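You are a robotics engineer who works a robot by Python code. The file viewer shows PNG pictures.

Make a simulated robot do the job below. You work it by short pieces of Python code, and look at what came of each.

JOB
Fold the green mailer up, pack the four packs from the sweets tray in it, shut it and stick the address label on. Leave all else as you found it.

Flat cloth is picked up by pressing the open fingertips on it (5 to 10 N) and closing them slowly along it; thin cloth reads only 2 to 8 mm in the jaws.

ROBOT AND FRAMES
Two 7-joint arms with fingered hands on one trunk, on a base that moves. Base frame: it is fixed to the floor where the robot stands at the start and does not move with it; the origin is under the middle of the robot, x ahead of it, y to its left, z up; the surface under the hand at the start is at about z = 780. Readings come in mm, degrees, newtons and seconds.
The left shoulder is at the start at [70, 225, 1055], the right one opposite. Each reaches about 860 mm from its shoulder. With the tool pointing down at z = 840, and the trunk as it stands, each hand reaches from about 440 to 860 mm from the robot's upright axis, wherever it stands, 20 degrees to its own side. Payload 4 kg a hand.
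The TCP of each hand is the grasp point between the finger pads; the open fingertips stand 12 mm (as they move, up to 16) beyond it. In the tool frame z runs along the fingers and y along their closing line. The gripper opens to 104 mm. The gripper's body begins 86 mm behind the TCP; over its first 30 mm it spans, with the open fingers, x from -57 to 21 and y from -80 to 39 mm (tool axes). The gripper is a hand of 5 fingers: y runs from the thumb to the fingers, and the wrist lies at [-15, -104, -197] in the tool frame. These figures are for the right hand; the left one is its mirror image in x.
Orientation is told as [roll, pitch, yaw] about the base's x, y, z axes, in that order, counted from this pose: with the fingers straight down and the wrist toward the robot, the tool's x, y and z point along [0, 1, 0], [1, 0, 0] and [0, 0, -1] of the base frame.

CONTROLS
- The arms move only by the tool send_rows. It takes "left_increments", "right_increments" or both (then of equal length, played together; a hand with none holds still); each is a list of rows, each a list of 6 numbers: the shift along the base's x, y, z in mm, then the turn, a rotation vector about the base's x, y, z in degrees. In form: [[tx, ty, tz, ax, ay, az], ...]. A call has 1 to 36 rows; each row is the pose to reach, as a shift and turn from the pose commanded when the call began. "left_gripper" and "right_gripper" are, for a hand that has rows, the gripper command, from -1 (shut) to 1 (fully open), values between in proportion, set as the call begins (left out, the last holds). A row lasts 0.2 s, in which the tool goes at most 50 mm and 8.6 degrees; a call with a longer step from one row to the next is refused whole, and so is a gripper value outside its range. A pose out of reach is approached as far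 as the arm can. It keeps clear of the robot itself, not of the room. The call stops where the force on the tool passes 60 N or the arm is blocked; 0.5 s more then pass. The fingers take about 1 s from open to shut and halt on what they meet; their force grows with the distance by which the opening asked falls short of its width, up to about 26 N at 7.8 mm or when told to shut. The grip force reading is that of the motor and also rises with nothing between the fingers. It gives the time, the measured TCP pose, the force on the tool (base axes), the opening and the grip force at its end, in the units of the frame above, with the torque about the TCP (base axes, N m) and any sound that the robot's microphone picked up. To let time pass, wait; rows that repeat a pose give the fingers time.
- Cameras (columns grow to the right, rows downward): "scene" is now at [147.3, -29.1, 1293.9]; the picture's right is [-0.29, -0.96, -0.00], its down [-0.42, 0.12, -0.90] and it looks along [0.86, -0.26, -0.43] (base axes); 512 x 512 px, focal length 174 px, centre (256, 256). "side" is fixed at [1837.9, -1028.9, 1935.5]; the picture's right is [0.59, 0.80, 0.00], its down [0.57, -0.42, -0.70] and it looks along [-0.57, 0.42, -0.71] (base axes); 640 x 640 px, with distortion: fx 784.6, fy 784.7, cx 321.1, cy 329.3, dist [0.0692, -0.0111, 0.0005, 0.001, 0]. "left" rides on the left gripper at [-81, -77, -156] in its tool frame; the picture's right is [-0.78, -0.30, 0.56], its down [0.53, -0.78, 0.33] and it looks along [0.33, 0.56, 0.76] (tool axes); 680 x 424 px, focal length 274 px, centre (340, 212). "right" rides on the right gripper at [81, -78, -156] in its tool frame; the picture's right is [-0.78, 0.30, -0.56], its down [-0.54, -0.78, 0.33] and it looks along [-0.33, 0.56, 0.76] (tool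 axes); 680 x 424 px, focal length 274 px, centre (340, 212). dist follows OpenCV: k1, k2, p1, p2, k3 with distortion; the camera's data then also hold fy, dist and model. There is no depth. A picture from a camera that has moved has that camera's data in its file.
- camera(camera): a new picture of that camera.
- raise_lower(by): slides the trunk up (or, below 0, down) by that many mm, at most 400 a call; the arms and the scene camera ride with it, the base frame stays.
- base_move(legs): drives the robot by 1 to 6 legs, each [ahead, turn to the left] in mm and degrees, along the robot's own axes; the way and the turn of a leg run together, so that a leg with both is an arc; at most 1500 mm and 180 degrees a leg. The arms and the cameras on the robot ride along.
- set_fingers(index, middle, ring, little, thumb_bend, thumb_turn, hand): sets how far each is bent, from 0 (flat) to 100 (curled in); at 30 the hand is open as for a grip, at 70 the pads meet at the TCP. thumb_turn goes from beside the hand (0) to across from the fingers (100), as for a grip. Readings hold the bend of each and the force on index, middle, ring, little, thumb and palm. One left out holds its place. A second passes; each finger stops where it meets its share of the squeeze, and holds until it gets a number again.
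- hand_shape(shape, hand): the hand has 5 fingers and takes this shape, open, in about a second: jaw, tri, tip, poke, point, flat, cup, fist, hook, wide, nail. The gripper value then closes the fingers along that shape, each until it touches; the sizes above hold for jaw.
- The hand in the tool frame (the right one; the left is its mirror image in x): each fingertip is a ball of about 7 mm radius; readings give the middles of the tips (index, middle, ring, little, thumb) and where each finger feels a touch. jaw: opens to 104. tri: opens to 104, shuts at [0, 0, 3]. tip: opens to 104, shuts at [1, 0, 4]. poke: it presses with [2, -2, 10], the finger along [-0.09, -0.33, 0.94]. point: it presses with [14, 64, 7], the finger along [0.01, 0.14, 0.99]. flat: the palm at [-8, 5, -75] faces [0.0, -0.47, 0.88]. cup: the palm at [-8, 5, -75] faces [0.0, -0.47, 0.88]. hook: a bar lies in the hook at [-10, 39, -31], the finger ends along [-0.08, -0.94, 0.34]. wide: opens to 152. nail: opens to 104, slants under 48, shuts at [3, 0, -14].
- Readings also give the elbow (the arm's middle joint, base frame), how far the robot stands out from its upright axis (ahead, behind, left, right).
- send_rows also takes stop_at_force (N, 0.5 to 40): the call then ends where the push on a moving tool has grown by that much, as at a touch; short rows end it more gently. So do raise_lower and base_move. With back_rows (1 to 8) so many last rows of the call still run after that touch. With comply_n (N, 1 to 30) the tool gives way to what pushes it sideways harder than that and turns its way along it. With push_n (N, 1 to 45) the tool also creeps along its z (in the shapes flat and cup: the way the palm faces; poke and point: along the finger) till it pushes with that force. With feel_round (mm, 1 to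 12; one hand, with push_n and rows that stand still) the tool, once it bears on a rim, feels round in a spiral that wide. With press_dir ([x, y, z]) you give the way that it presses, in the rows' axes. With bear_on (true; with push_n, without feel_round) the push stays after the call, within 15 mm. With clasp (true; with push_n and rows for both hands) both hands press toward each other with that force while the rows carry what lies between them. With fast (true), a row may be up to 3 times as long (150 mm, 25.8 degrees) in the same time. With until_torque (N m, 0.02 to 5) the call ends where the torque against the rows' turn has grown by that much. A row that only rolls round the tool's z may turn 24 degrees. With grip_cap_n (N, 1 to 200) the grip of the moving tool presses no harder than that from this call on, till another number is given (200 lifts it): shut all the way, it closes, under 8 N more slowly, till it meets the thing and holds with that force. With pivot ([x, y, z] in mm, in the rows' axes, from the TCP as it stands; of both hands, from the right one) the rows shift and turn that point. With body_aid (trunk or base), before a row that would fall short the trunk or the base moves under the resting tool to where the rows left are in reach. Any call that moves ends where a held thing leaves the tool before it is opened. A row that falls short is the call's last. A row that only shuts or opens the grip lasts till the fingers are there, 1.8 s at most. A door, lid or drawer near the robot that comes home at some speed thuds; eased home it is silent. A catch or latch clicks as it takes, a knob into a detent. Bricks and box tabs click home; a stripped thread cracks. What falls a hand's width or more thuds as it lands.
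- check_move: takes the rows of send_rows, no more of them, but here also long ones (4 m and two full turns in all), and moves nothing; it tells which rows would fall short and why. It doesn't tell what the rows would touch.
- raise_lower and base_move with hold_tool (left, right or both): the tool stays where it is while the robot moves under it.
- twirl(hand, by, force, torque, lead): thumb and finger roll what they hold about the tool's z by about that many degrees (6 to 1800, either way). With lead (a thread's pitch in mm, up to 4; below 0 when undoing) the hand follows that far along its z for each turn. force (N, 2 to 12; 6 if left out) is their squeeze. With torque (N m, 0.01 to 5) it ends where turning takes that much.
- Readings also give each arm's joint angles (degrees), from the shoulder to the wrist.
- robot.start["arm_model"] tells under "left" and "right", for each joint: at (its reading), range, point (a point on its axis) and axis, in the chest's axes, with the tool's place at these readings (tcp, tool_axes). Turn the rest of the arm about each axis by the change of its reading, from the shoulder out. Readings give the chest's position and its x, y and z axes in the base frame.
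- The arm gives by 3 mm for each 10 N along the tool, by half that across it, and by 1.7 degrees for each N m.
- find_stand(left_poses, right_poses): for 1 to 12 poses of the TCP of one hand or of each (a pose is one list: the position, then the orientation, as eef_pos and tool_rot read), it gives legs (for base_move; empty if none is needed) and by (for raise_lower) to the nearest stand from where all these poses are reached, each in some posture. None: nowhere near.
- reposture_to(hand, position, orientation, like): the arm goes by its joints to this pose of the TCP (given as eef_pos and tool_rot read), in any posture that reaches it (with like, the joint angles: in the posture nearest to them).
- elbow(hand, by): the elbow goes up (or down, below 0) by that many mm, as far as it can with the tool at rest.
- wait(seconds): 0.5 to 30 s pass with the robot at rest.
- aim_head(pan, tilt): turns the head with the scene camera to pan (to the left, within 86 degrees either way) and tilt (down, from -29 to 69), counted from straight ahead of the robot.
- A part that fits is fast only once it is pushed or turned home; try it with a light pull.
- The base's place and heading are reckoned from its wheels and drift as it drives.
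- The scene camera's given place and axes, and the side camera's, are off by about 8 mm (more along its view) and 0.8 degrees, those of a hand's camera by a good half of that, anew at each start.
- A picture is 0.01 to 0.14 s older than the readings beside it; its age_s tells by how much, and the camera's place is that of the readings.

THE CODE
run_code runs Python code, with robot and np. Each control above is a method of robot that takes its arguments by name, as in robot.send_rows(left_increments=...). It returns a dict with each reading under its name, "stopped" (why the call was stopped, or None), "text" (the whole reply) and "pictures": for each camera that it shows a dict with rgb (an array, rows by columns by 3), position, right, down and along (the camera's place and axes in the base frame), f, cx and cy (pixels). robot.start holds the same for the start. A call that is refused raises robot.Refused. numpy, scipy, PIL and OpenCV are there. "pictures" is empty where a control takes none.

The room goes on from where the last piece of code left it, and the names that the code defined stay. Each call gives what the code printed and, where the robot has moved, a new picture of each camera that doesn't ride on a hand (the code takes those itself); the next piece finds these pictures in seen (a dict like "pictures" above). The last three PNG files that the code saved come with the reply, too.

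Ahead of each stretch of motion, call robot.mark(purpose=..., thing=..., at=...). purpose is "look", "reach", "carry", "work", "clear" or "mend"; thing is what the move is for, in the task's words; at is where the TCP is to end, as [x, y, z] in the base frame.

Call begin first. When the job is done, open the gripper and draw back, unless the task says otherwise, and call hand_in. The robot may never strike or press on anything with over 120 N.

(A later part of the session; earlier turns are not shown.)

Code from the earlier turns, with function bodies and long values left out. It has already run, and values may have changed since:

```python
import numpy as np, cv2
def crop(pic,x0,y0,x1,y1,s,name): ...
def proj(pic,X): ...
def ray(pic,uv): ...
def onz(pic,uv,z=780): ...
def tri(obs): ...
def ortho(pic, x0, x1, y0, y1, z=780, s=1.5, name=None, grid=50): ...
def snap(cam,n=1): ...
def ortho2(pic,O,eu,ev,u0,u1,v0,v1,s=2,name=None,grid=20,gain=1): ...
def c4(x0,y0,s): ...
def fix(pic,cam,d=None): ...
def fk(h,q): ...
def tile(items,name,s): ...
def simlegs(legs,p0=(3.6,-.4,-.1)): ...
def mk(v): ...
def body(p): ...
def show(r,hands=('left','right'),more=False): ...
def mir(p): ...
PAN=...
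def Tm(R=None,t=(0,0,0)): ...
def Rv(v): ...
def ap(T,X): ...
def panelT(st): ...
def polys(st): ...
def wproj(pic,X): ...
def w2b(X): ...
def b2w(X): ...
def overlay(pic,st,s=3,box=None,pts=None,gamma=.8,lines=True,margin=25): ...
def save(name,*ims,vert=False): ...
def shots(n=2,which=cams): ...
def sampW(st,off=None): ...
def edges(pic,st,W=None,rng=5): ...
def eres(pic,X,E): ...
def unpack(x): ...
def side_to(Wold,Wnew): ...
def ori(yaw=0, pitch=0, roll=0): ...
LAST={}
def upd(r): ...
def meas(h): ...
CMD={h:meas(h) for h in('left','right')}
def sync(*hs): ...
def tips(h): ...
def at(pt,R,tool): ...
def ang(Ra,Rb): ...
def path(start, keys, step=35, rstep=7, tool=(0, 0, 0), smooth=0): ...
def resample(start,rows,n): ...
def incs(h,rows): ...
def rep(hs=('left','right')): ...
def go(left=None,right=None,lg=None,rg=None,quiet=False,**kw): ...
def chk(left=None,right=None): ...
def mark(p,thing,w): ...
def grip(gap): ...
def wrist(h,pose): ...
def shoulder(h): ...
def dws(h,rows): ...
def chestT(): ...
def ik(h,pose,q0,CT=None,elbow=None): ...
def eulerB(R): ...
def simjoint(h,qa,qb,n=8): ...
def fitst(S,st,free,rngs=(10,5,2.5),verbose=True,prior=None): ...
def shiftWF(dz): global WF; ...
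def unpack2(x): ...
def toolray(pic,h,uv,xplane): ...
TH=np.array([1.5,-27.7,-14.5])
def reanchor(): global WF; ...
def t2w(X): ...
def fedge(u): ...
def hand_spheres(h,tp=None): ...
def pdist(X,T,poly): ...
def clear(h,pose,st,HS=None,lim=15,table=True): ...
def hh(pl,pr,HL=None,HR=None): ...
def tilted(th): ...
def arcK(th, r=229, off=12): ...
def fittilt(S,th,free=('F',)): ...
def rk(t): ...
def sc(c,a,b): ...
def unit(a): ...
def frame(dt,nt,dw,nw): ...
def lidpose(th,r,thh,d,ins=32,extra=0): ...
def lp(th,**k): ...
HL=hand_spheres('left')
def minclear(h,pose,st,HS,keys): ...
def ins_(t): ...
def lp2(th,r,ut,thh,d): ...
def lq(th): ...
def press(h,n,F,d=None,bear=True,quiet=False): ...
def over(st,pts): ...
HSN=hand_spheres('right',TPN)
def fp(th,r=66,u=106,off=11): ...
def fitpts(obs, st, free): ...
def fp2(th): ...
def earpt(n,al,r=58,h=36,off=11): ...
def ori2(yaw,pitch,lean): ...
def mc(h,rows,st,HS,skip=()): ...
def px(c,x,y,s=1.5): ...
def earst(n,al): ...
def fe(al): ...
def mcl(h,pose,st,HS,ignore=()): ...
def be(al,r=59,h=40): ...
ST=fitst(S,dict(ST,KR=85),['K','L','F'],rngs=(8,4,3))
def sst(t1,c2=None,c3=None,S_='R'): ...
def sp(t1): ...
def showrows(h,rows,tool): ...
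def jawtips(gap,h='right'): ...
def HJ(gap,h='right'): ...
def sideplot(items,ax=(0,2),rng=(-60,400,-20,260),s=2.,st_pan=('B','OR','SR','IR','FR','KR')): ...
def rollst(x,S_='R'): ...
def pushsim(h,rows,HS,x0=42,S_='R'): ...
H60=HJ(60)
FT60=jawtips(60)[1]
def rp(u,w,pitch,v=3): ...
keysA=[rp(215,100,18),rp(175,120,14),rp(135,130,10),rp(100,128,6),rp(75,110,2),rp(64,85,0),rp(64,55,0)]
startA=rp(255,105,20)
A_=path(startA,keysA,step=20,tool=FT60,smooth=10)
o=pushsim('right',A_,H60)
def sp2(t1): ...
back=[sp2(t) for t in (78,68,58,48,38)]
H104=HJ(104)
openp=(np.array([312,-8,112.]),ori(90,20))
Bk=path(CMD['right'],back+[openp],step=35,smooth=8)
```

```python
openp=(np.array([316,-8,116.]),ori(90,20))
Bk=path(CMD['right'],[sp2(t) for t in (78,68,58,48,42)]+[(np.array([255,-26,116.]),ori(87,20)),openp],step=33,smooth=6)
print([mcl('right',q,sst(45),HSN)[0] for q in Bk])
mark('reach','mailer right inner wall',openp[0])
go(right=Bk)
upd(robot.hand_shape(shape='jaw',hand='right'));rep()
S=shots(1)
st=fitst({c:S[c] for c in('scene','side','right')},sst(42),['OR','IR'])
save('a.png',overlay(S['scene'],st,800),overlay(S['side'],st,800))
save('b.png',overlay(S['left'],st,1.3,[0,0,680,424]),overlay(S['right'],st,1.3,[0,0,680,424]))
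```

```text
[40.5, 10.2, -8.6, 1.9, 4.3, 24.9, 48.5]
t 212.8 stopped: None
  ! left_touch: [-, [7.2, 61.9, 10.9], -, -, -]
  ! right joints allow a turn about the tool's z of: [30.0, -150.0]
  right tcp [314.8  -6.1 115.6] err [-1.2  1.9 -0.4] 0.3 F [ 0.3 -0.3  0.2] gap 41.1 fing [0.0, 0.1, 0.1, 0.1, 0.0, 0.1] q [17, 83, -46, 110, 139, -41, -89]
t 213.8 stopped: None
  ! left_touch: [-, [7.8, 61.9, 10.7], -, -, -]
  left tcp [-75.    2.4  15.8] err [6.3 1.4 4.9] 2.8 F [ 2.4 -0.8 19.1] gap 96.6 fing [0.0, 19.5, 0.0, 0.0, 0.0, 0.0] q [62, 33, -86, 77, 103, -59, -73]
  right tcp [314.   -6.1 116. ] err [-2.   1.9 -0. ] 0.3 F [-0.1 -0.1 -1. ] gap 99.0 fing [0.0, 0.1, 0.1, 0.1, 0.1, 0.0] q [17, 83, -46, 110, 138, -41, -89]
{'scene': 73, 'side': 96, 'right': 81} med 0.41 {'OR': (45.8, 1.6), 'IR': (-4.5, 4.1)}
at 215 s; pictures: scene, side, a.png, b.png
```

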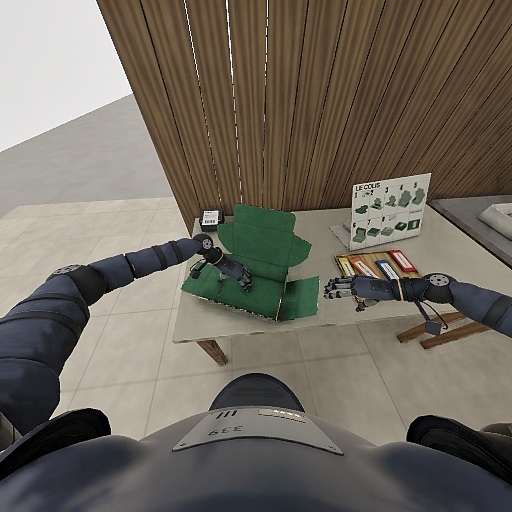

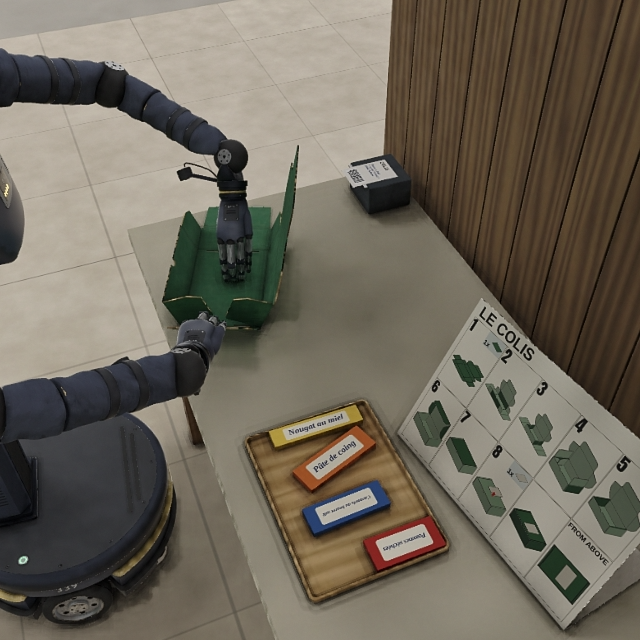

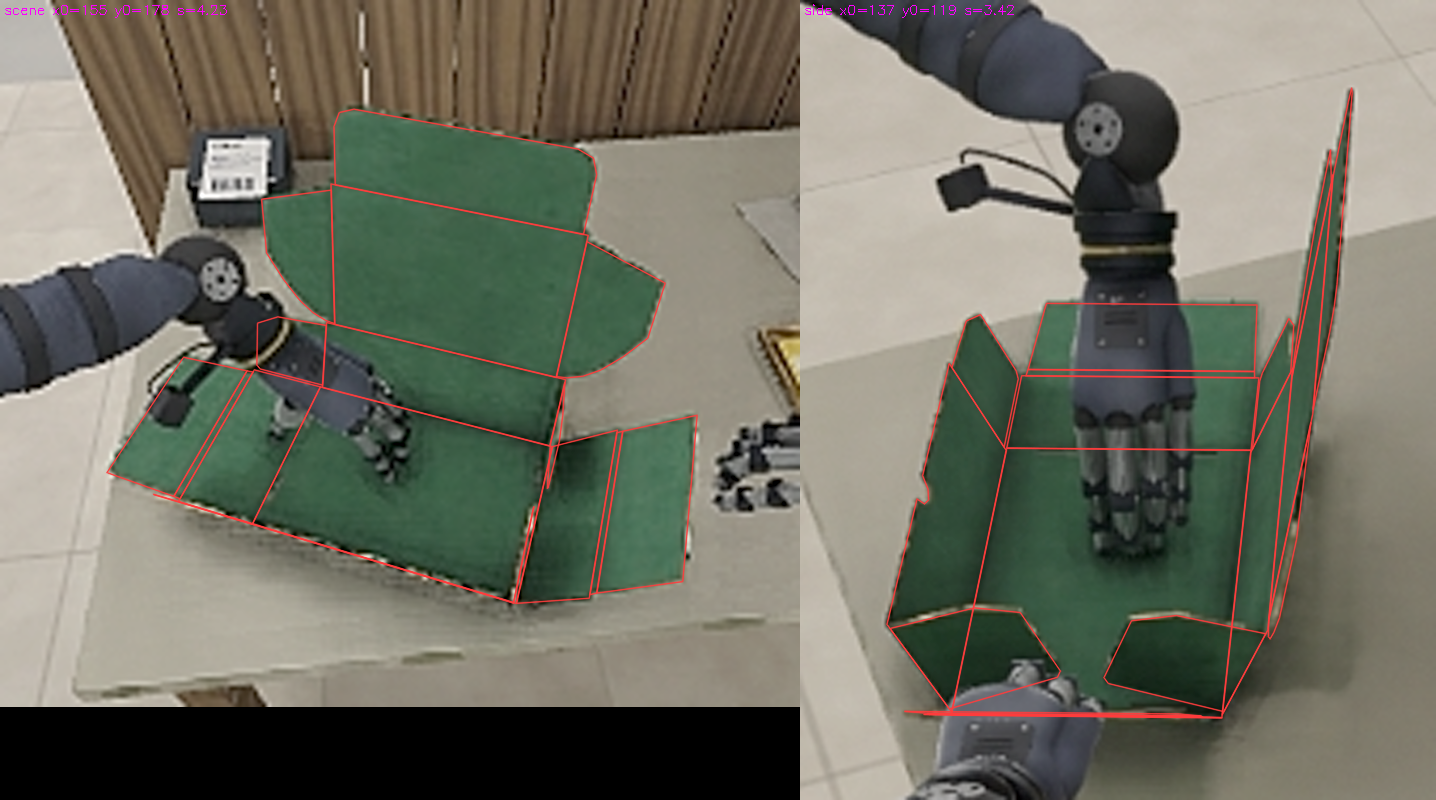

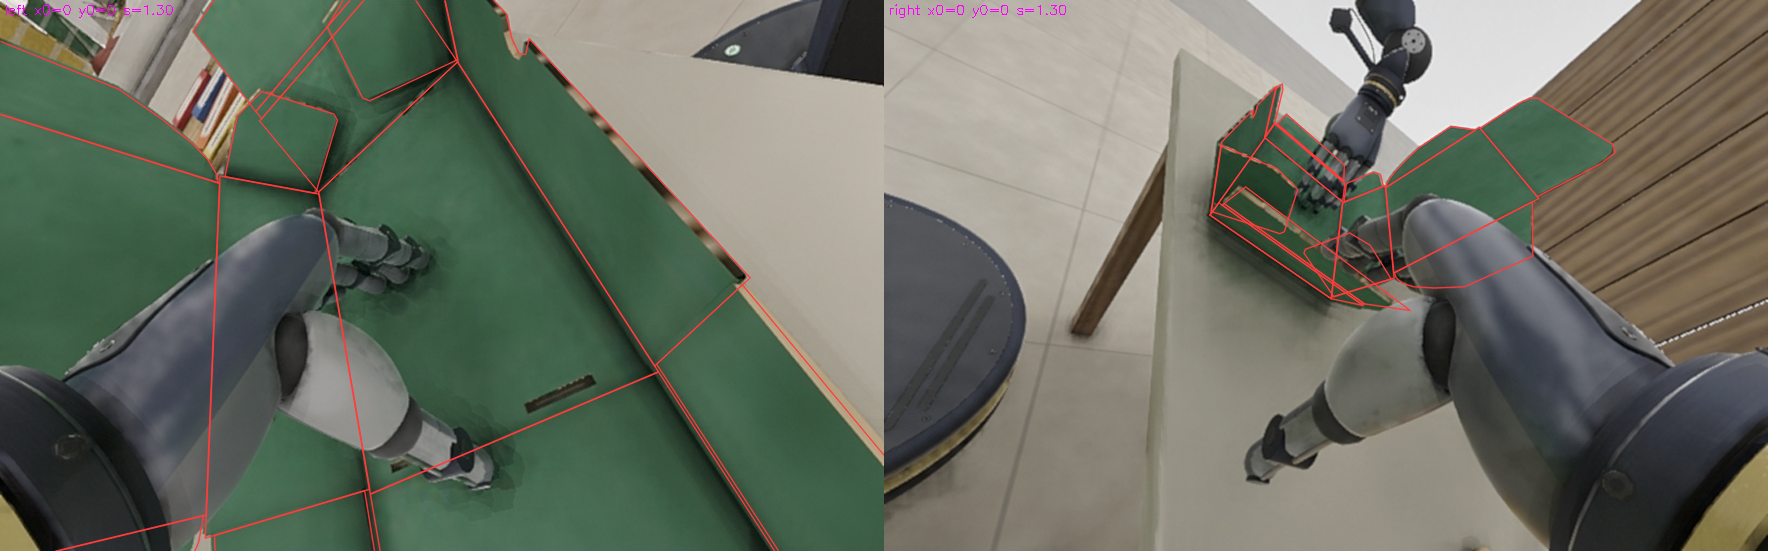

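```python
keysA=[rp(258,86,20),rp(215,102,18),rp(175,120,14),rp(135,130,10),rp(100,128,6),rp(77,110,2),rp(68,85,0),rp(68,58,0)]
A_=path(CMD['right'],keysA,step=20,tool=FT60,smooth=8)
o=pushsim('right',A_,H60,x0=41)
print([(x[0],x[3][0]) for x in o])
mark('work','mailer right inner wall',A_[-1][0])
go(right=A_,rg=grip(60))
print(tips('right').round(0))
S=shots(1)
st=rollst(o[-1][0])
save('a.png',overlay(S['scene'],st,800),overlay(S['side'],st,800))
save('b.png',overlay(S['left'],st,1.3,[0,0,680,424]),overlay(S['right'],st,1.3,[0,0,680,424]))
```

```text
[(41, 310.0), (41, 292.0), (46.5, 286.0), (54.0, 285.0), (61.5, 288.0), (68.5, 287.0), (75.5, 270.0), (83.5, 270.0), (92.5, 273.0), (108.5, 252.0), (129.5, 256.0), (150.0, 259.0), (170.0, 260.0), (189.0, 263.0), (206.0, 268.0)]
t 219.0 stopped: None
  ! left_touch: [-, [8.4, 60.8, 10.8], -, -, -]
  ! right_touch: [[9.7, 35.6, 11.4], [-7.5, 34.5, 10.9], -, -, -]
  ! right joints allow a turn about the tool's z of: [110.0, -170.0]
  right tcp [100.3  -6.4  88.5] err [-4.7  1.6 22.6] 3.5 F [ 6.3  0.4 38.4] gap 59.4 fing [32.3, 6.1, 0.0, 0.0, 0.0, 0.0] q [47, 43, -66, 109, 70, -53, -19]
[[ 65. -13.  88.]
 [ 64.   4.  88.]
 [ 62.  21.  91.]
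 [ 61.  36. 103.]
 [138.  -6.  83.]]
at 220 s; pictures: scene, side, a.png, b.png
```

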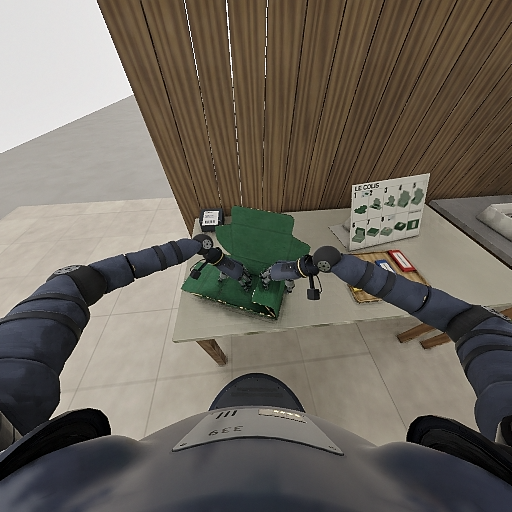

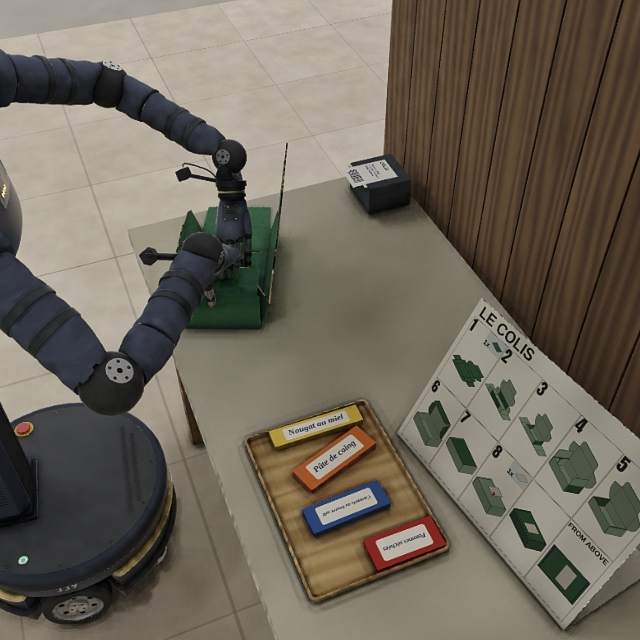

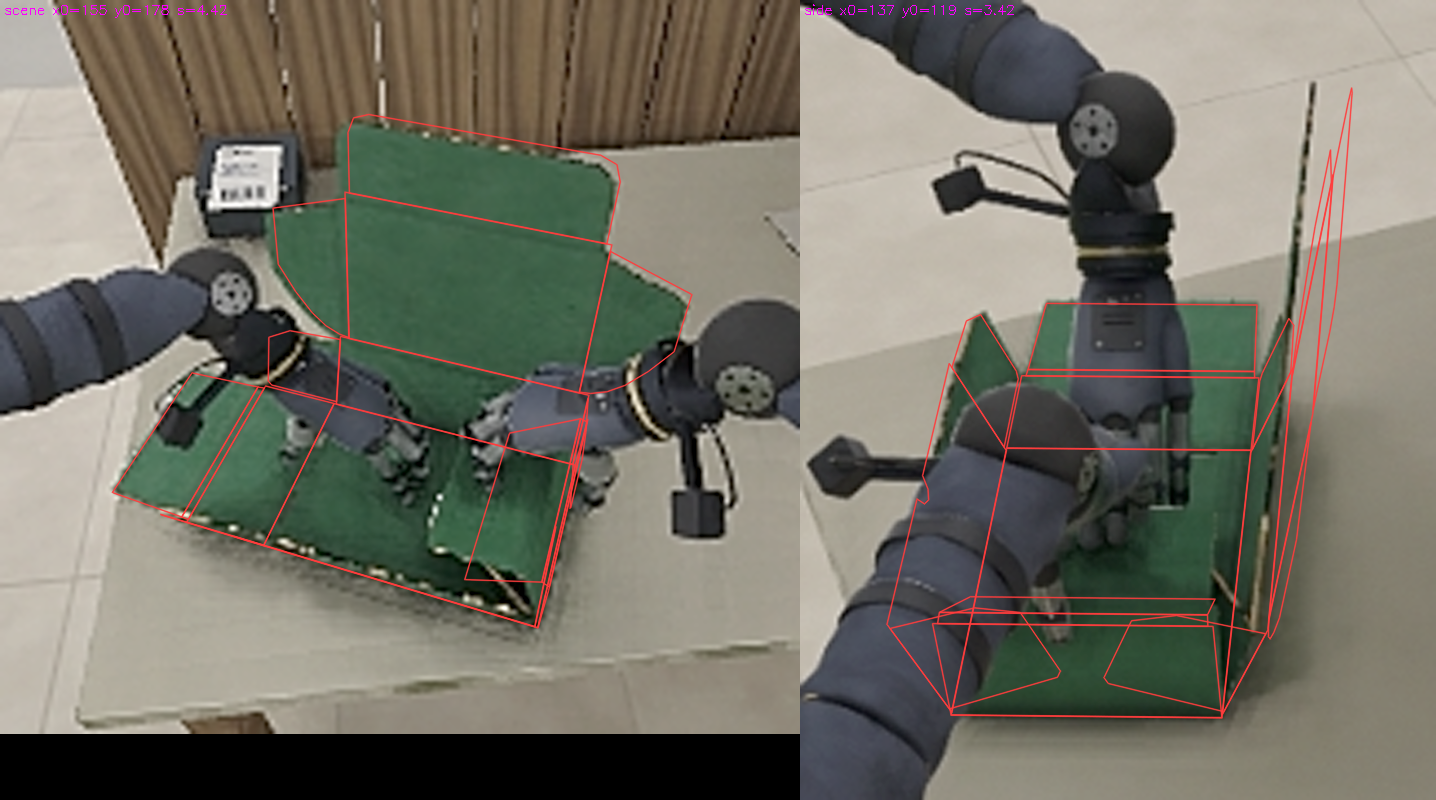

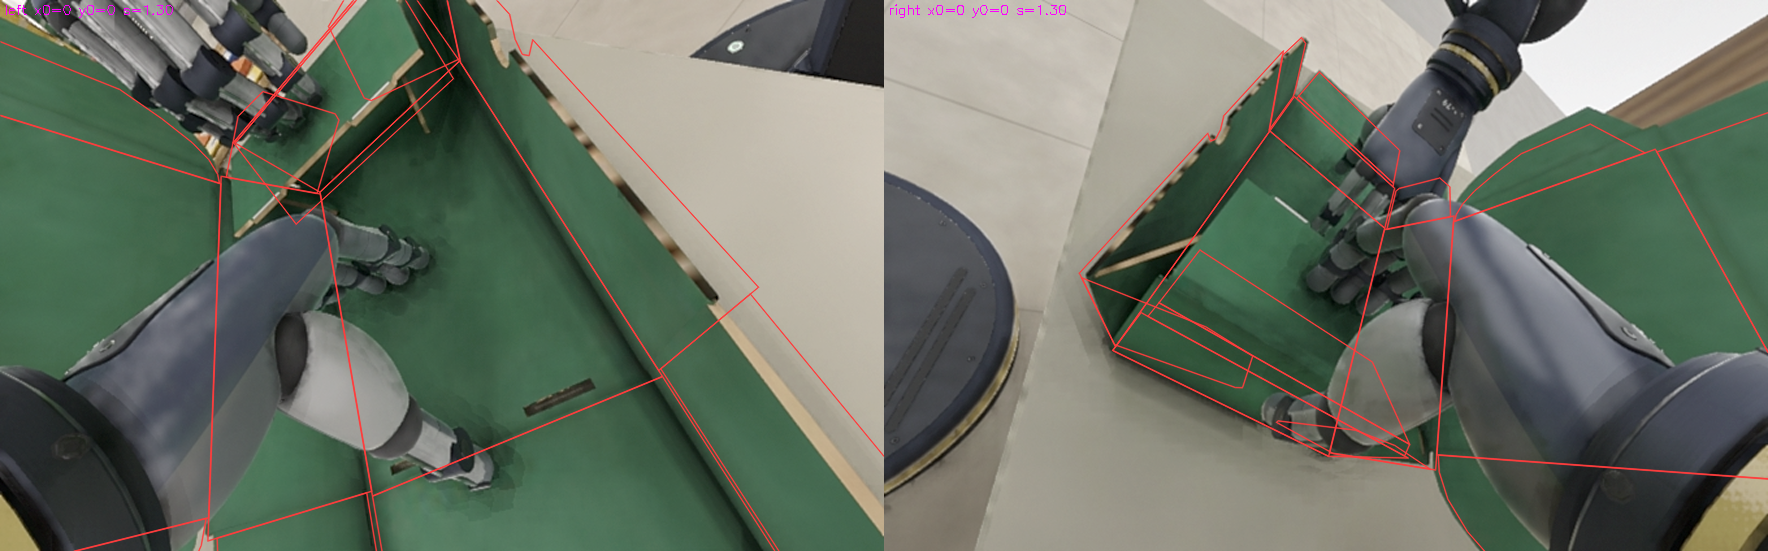

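```python
S=shots(3)
save('a.png',overlay(S['right'],st,3,[120,60,480,400],lines=False),overlay(S['left'],st,3,[120,0,420,260],lines=False))
save('b.png',overlay(S['scene'],st,9,[230,260,310,330],lines=False),overlay(S['side'],st,6,[160,230,300,340],lines=False))
```

```text
at 226 s; pictures: a.png, b.png
```

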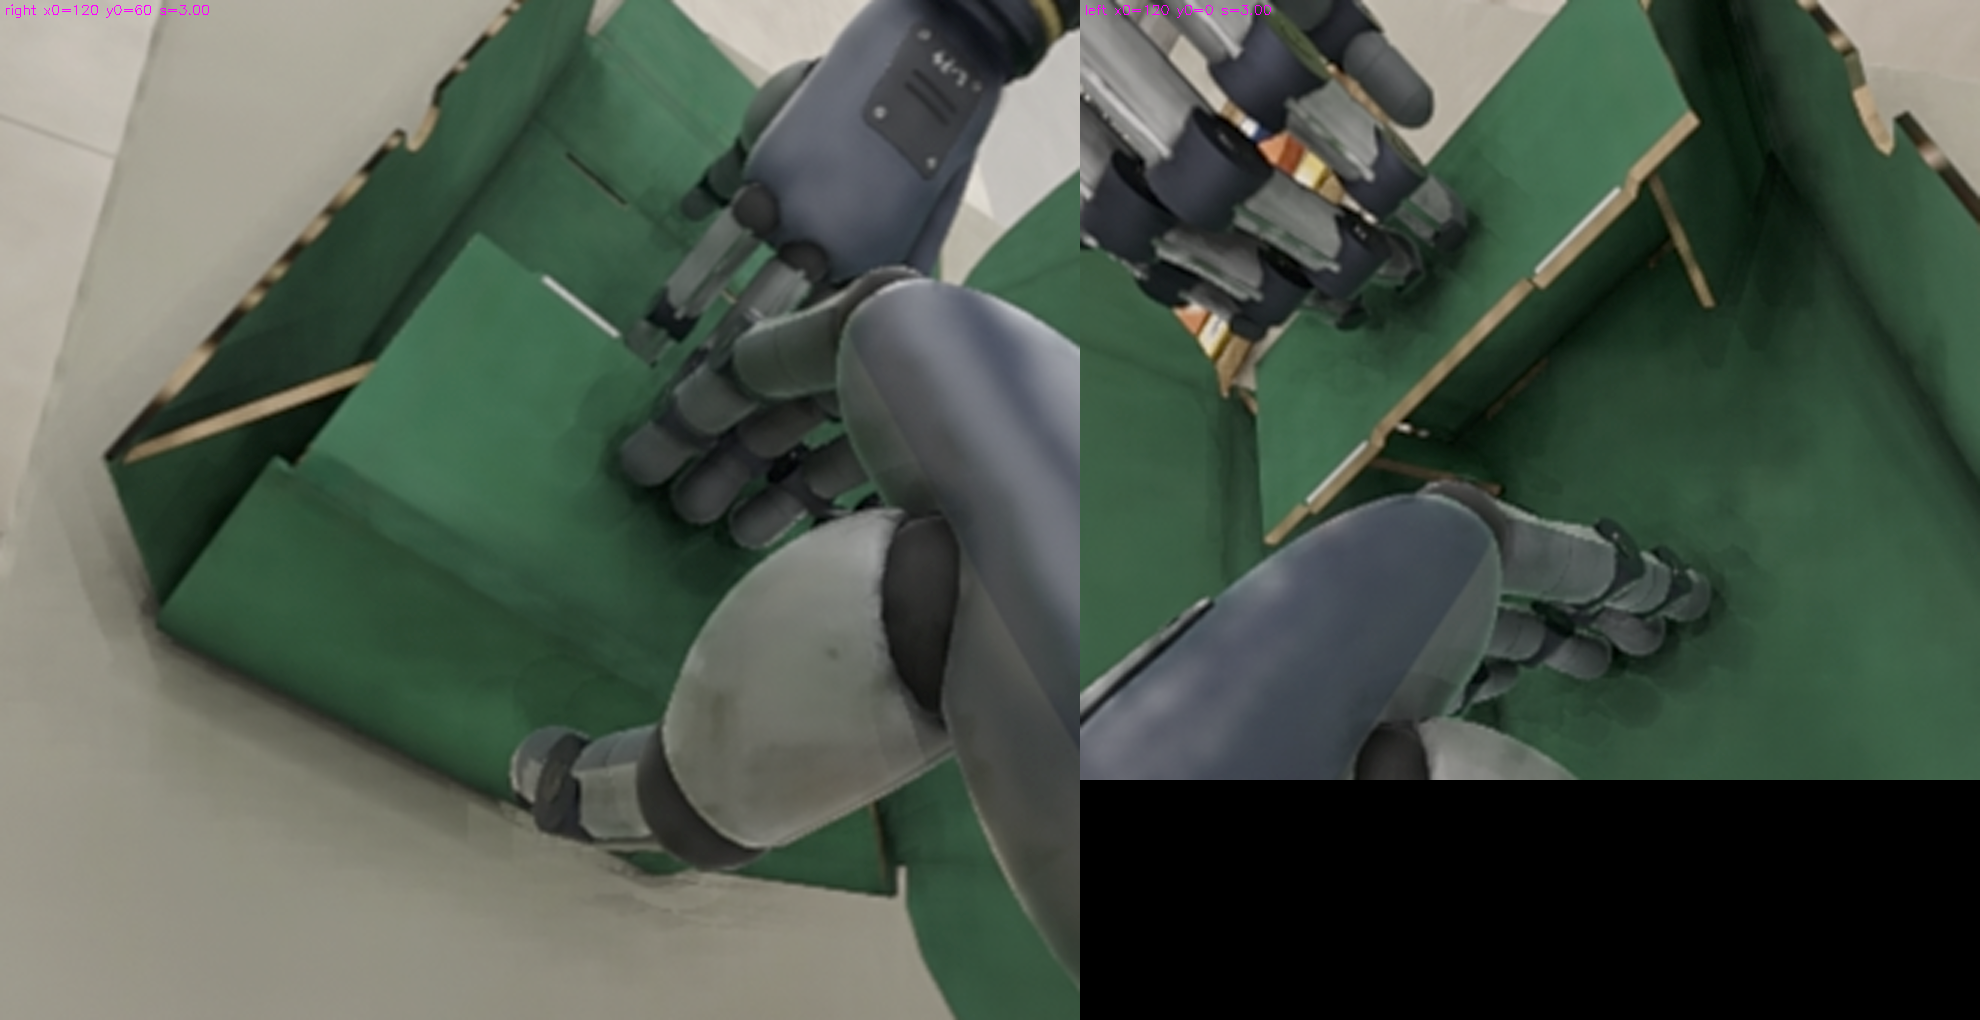

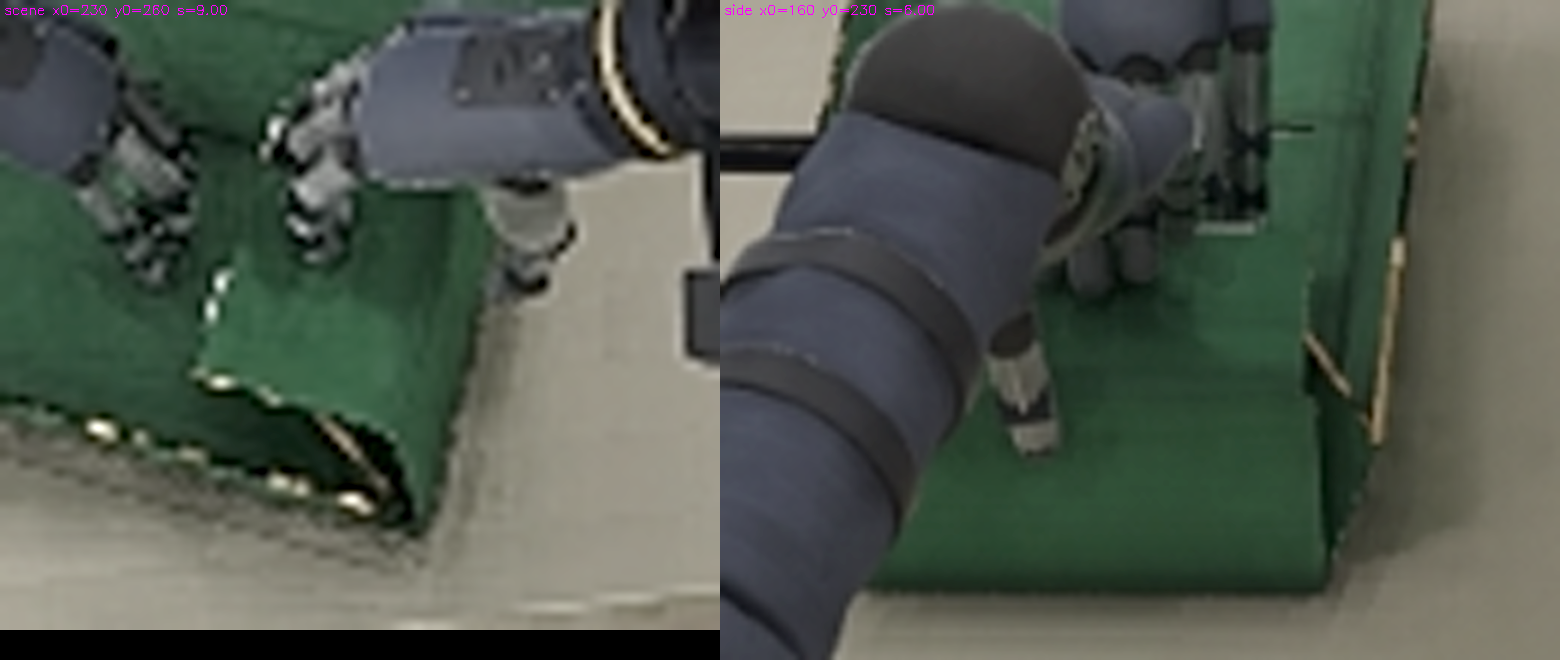

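```python
def cp(c,x,y,x0,y0,s): return (S[c],(x/s+x0,y/s+y0))
r_=lambda x,y:cp('right',x,y,120,60,3);l_=lambda x,y:cp('left',x-1080,y,120,0,3);sd=lambda x,y:cp('side',x-720,y,160,230,6)
obs=[(*r_(108,457),'F',(123,-160,-3)),(*r_(125,460),'FR',(125,-156.5)),(*r_(278,458),'OR',(203,-82,-3)),(*r_(477,233),'IR',(285.5,-75,-3)),(*r_(158,618),'OR',(125.5,-82,-3)),
(*l_(1692,118),'IR',(285.5,-75)),(*l_(1270,542),'IR',(285.5,75)),(*l_(1708,305),'FR',(200,-87)),(*l_(1497,489),'KR',(200,87)),(*l_(1902,115),'F',(-11,-160)),(*r_(400,132),'F',(11,-160)),(*sd(1378,440),'K',(123,160)),(*sd(1397,240),'DR',(184,229))]
st=dict(ST,OR=95,SR=45,IR=45,FR=135,KR=135,F=75,K=75)
st=fitpts(obs,st,['OR','SR','IR','FR','KR','F','K','L','u','v','yaw'])
save('a.png',overlay(S['scene'],st,800),overlay(S['side'],st,800))
save('b.png',overlay(S['left'],st,1.3,[0,0,680,424]),overlay(S['right'],st,1.3,[0,0,680,424]))
for k,v in polys(st).items():
    if k in('OR','SR','IR','FR','KR'):print(k,v.round(0).tolist())
```

```text
{'OR': 104.6, 'SR': -6.9, 'IR': 86.5, 'FR': 146.3, 'KR': 148.8, 'F': 73.7, 'K': 71.8, 'L': 13.0, 'u': -0.4, 'v': 0.2, 'yaw': 0.2} res [-0.4 -2.6  5.9  2.8  2.   1.3  2.  -0.  -0.4  4.3  1.6 -1.5  1.4 -0.7
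  0.2  3.6  4.9  1.3  5.  -2.4  1.4 -2.5  1.5 -1.3 -2.5 27.8]
FR [[123.0, -82.0, 6.0], [62.0, -44.0, 17.0], [59.0, -43.0, 22.0], [59.0, -57.0, 71.0], [78.0, -73.0, 80.0], [123.0, -102.0, 74.0]]
KR [[122.0, 83.0, 6.0], [60.0, 47.0, 18.0], [57.0, 47.0, 22.0], [57.0, 63.0, 71.0], [76.0, 78.0, 79.0], [122.0, 106.0, 74.0]]
OR [[125.0, -81.0, 3.0], [106.0, -82.0, 78.0], [105.0, 82.0, 78.0], [125.0, 83.0, 3.0]]
SR [[106.0, -79.0, 78.0], [105.0, -78.0, 85.0], [104.0, 79.0, 85.0], [105.0, 79.0, 78.0]]
IR [[105.0, -78.0, 85.0], [30.0, -75.0, 79.0], [29.0, 75.0, 79.0], [104.0, 79.0, 85.0]]
at 226 s; pictures: a.png, b.png
```

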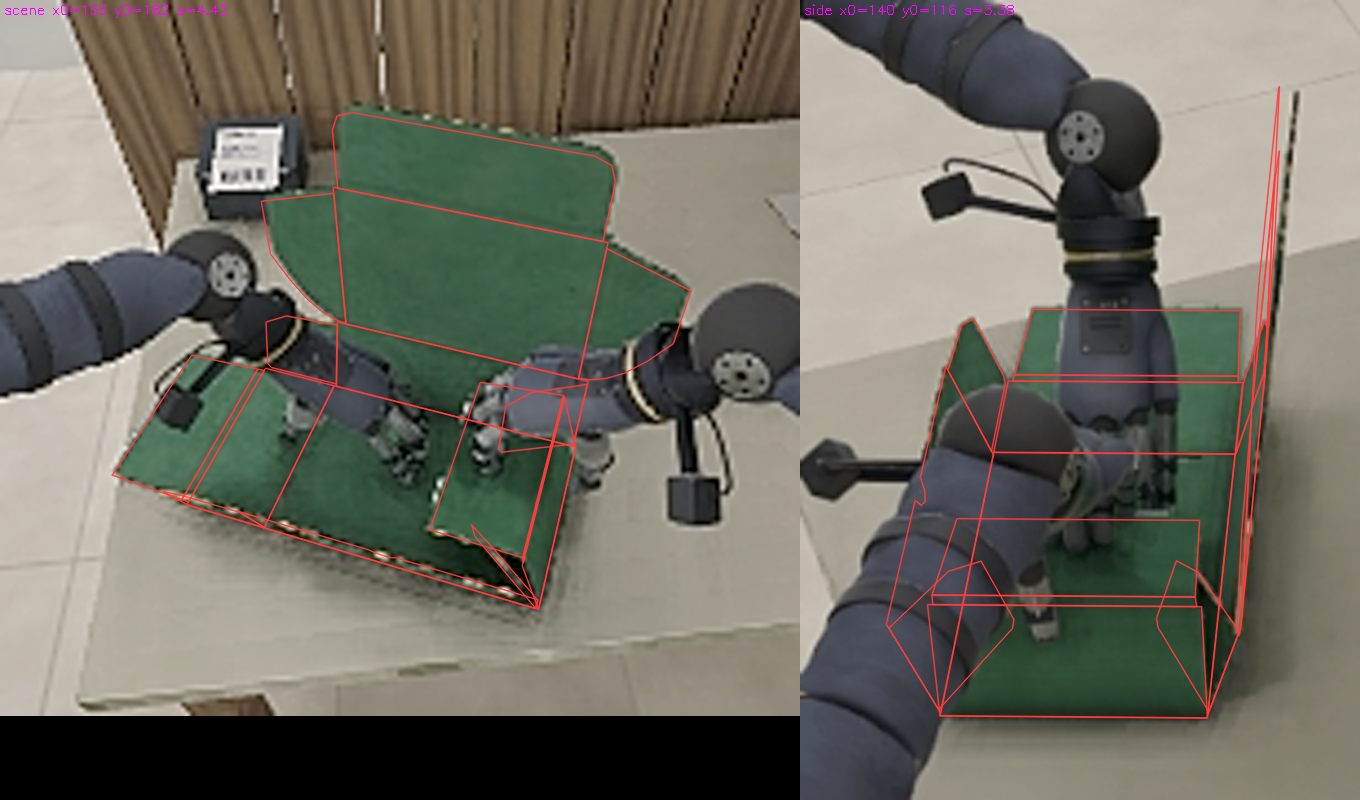

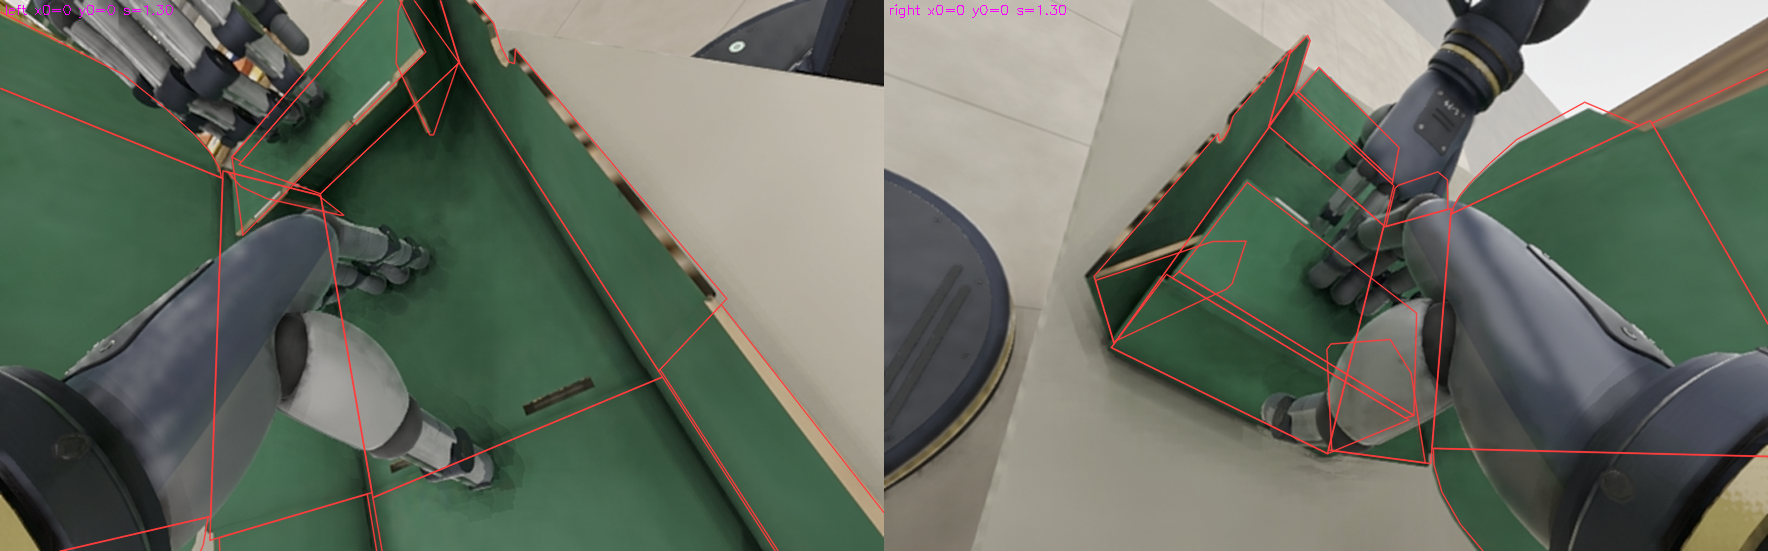

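```python
FT46=jawtips(46)[1]
def rq(u,w,pitch=0,v=3,g=46): return at([u,v,w],ori(90,pitch),jawtips(g)[1])
rows=[rq(74,82),rq(76,99),rq(83,103),rq(92,103)]
print([r[0].round(0) for r in rows],CMD['right'][0])
mark('mend','mailer right inner wall',rows[-1][0])
go(right=rows,rg=grip(46))
print(tips('right').round(0))
S=shots(2)
st=dict(ST,OR=85,SR=40,IR=40,FR=95,KR=92,F=69,K=66)
save('a.png',overlay(S['right'],st,3,[120,60,480,400]),overlay(S['left'],st,3,[120,0,420,260]))
save('b.png',overlay(S['scene'],st,9,[230,260,310,330]),overlay(S['side'],st,6,[160,230,300,340]))
```

```text
[array([104.,  -8.,  90.]), array([106.,  -8., 107.]), array([113.,  -8., 111.]), array([122.,  -8., 111.])] [105.          -8.          65.90532544]
t 227.1 stopped: None
  ! left_touch: [-, [6.8, 61.9, 11.1], -, -, -]
  ! right_touch: [[10.0, 29.4, 12.4], -, -, -, -]
  ! right joints allow a turn about the tool's z of: [100.0, -180.0]
  right tcp [121.3  -6.2 114.1] err [-0.7  1.8  3.1] 0.2 F [ 0.9 -0.6  0.9] gap 44.0 fing [1.3, 0.2, 0.0, 0.1, 0.0, 0.0] q [50, 46, -66, 114, 73, -58, -16]
[[ 92. -13. 110.]
 [ 92.   5. 110.]
 [ 91.  21. 113.]
 [ 88.  36. 126.]
 [153.  -5. 111.]]
at 230 s; pictures: scene, side, a.png, b.png
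```

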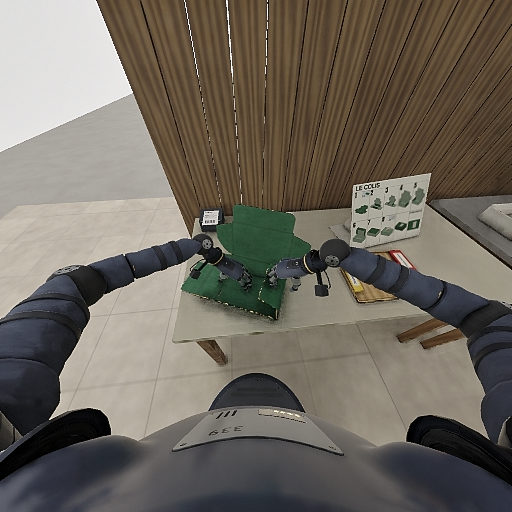

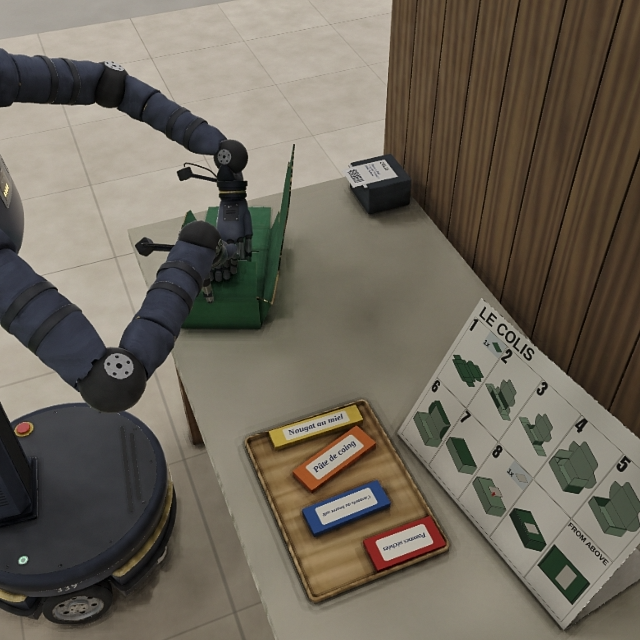

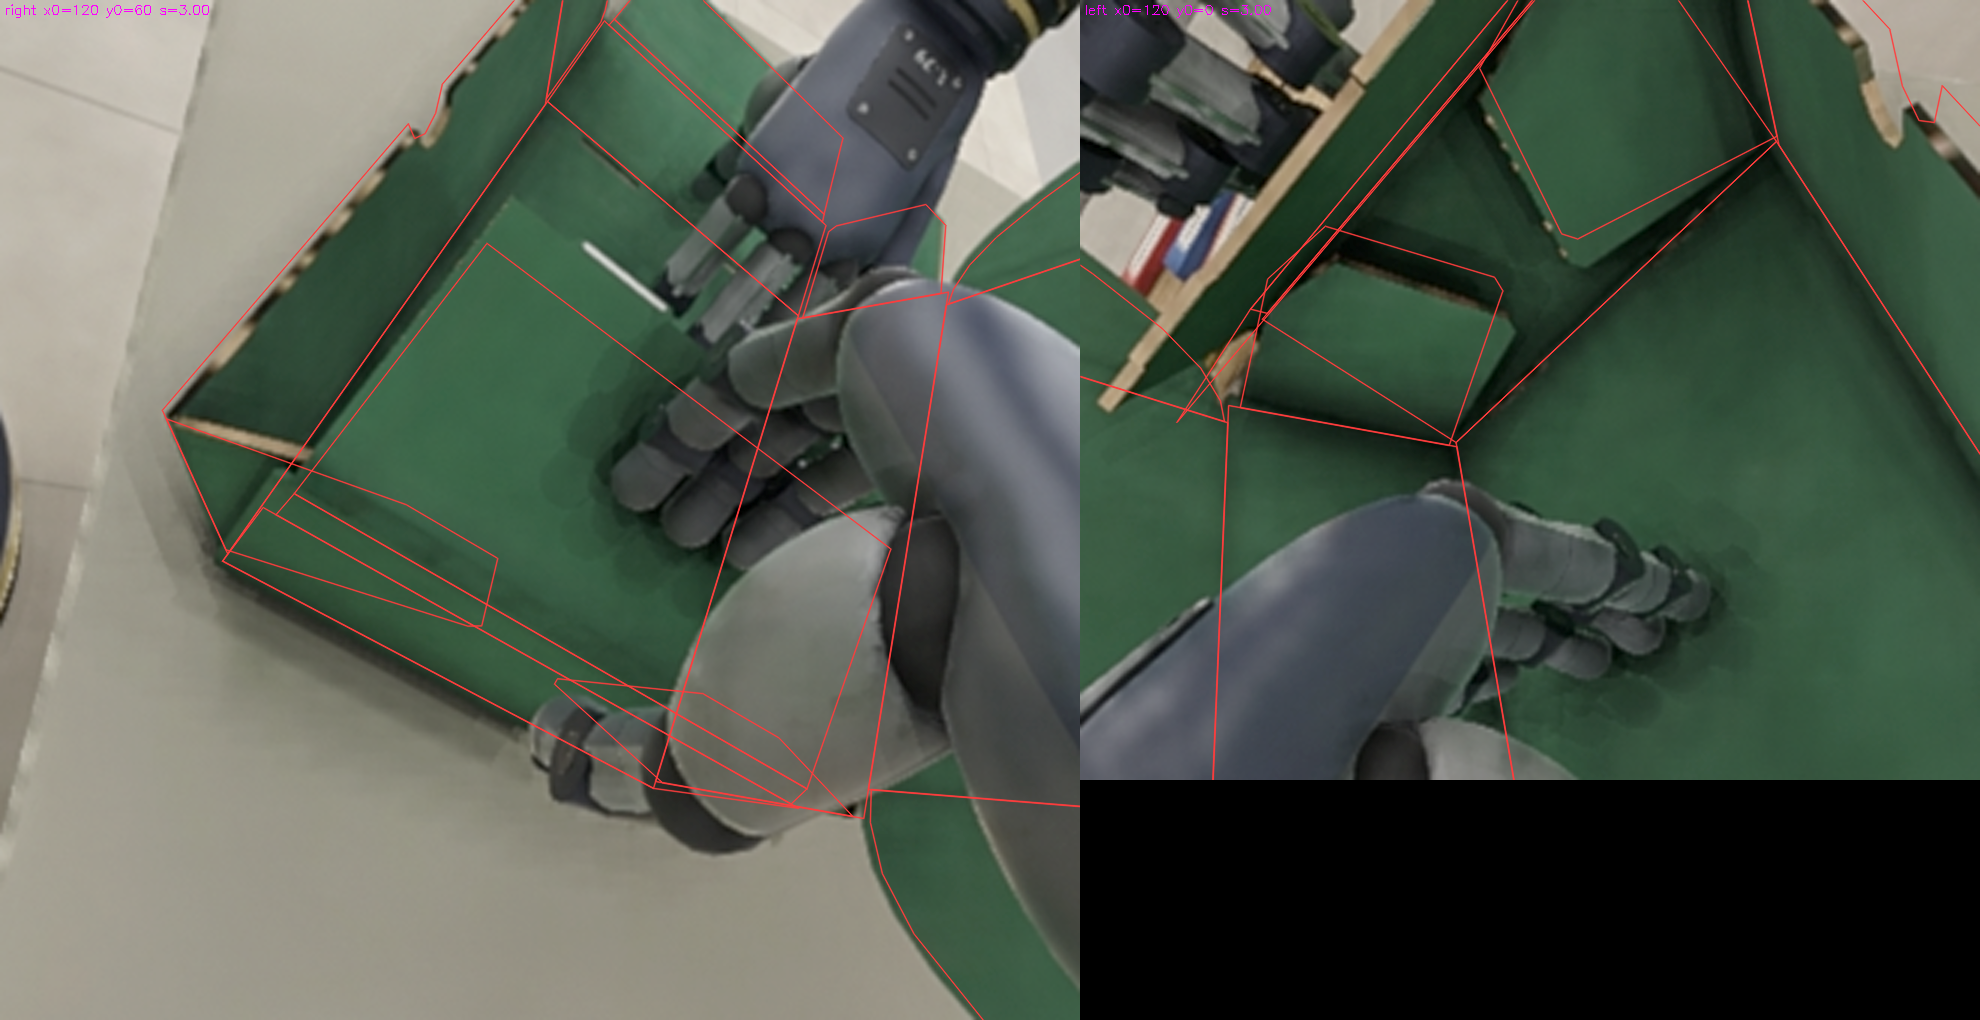

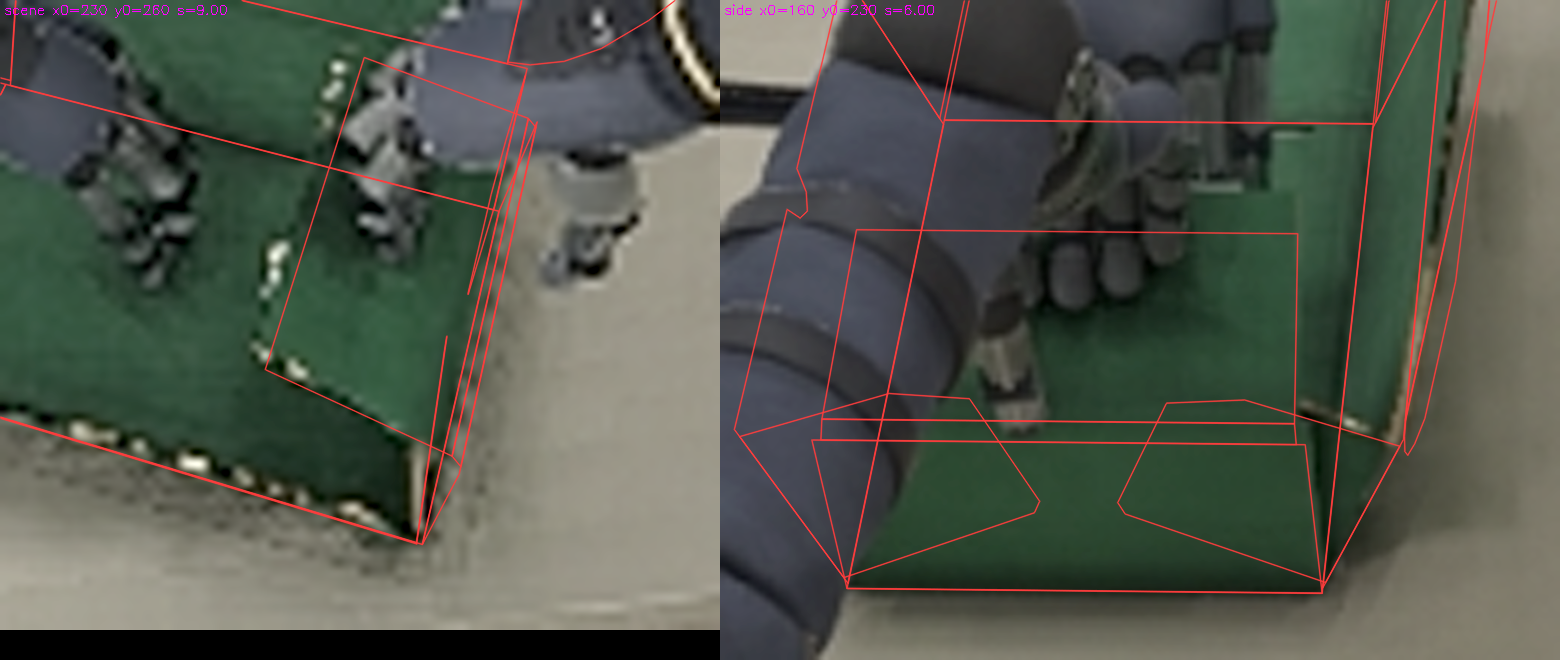

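```python
obs=[(*r_(168,415),'F',(123,-160,-3)),(*r_(280,468),'OR',(203,-82,-3)),(*r_(511,197),'IR',(285.5,-75,-3)),(*r_(222,565),'OR',(125.5,-82,-3)),
(*l_(1104,406),'IR',(285.5,75)),(*l_(1578,263),'FR',(198,-87)),(*l_(1515,328),'KR',(200,89)),(*l_(1335,260),'KR',(200,140)),(*l_(1482,100),'FR',(200,-140)),(*l_(1908,103),'F',(-11,-160)),(*r_(413,135),'F',(11,-160)),(*sd(1395,440),'K',(123,160)),(*sd(1295,194),'IR',(285.5,75,-3)),(*sd(1300,410),'OR',(203,82,-3))]
st=fitpts(obs,dict(st),['OR','SR','IR','FR','KR','F','K','u','v','yaw'])
for k,v in polys(st).items():
    if k in('OR','SR','IR','FR','KR'):print(k,v.round(0).tolist())
print(LAST['right_fingertips'],LAST['right_bend'])
save('a.png',overlay(S['right'],st,5,[150,170,300,290],lines=False),overlay(S['left'],st,5,[110,60,260,180],lines=False))
```

```text
{'OR': 94.8, 'SR': -0.5, 'IR': 61.0, 'FR': 100.4, 'KR': 108.3, 'F': 73.4, 'K': 68.7, 'u': 0.9, 'v': 0.3, 'yaw': -0.3} res [ 1.4  0.1  2.   0.7  3.3  0.3 -2.8  1.6  1.9 -1.6  1.2 -1.9 -1.4 -2.3
  2.   2.2  0.1  1.   1.9 -1.7  3.1 -1.3  0.1  0.  -0.1 -0.3  0.9  2.6]
FR [[123.0, -83.0, 6.0], [111.0, -14.0, 26.0], [110.0, -12.0, 31.0], [110.0, -26.0, 80.0], [114.0, -52.0, 86.0], [123.0, -104.0, 74.0]]
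KR [[124.0, 83.0, 6.0], [101.0, 18.0, 31.0], [100.0, 16.0, 36.0], [100.0, 35.0, 84.0], [107.0, 60.0, 88.0], [125.0, 109.0, 72.0]]
OR [[126.0, -82.0, 3.0], [119.0, -82.0, 80.0], [120.0, 82.0, 80.0], [127.0, 82.0, 3.0]]
SR [[120.0, -79.0, 80.0], [119.0, -79.0, 87.0], [120.0, 78.0, 87.0], [120.0, 79.0, 80.0]]
IR [[119.0, -79.0, 87.0], [50.0, -75.0, 119.0], [51.0, 75.0, 119.0], [120.0, 78.0, 87.0]]
[[6.4, 29.4, 3.7], [-11.1, 29.5, 4.2], [-26.8, 30.5, 0.6], [-42.7, 32.8, -12.1], [-1.4, -31.2, 3.5]] [53.0, 53.0, 52.0, 52.0, 53.0, 100.0]
at 230 s; pictures: a.png
```

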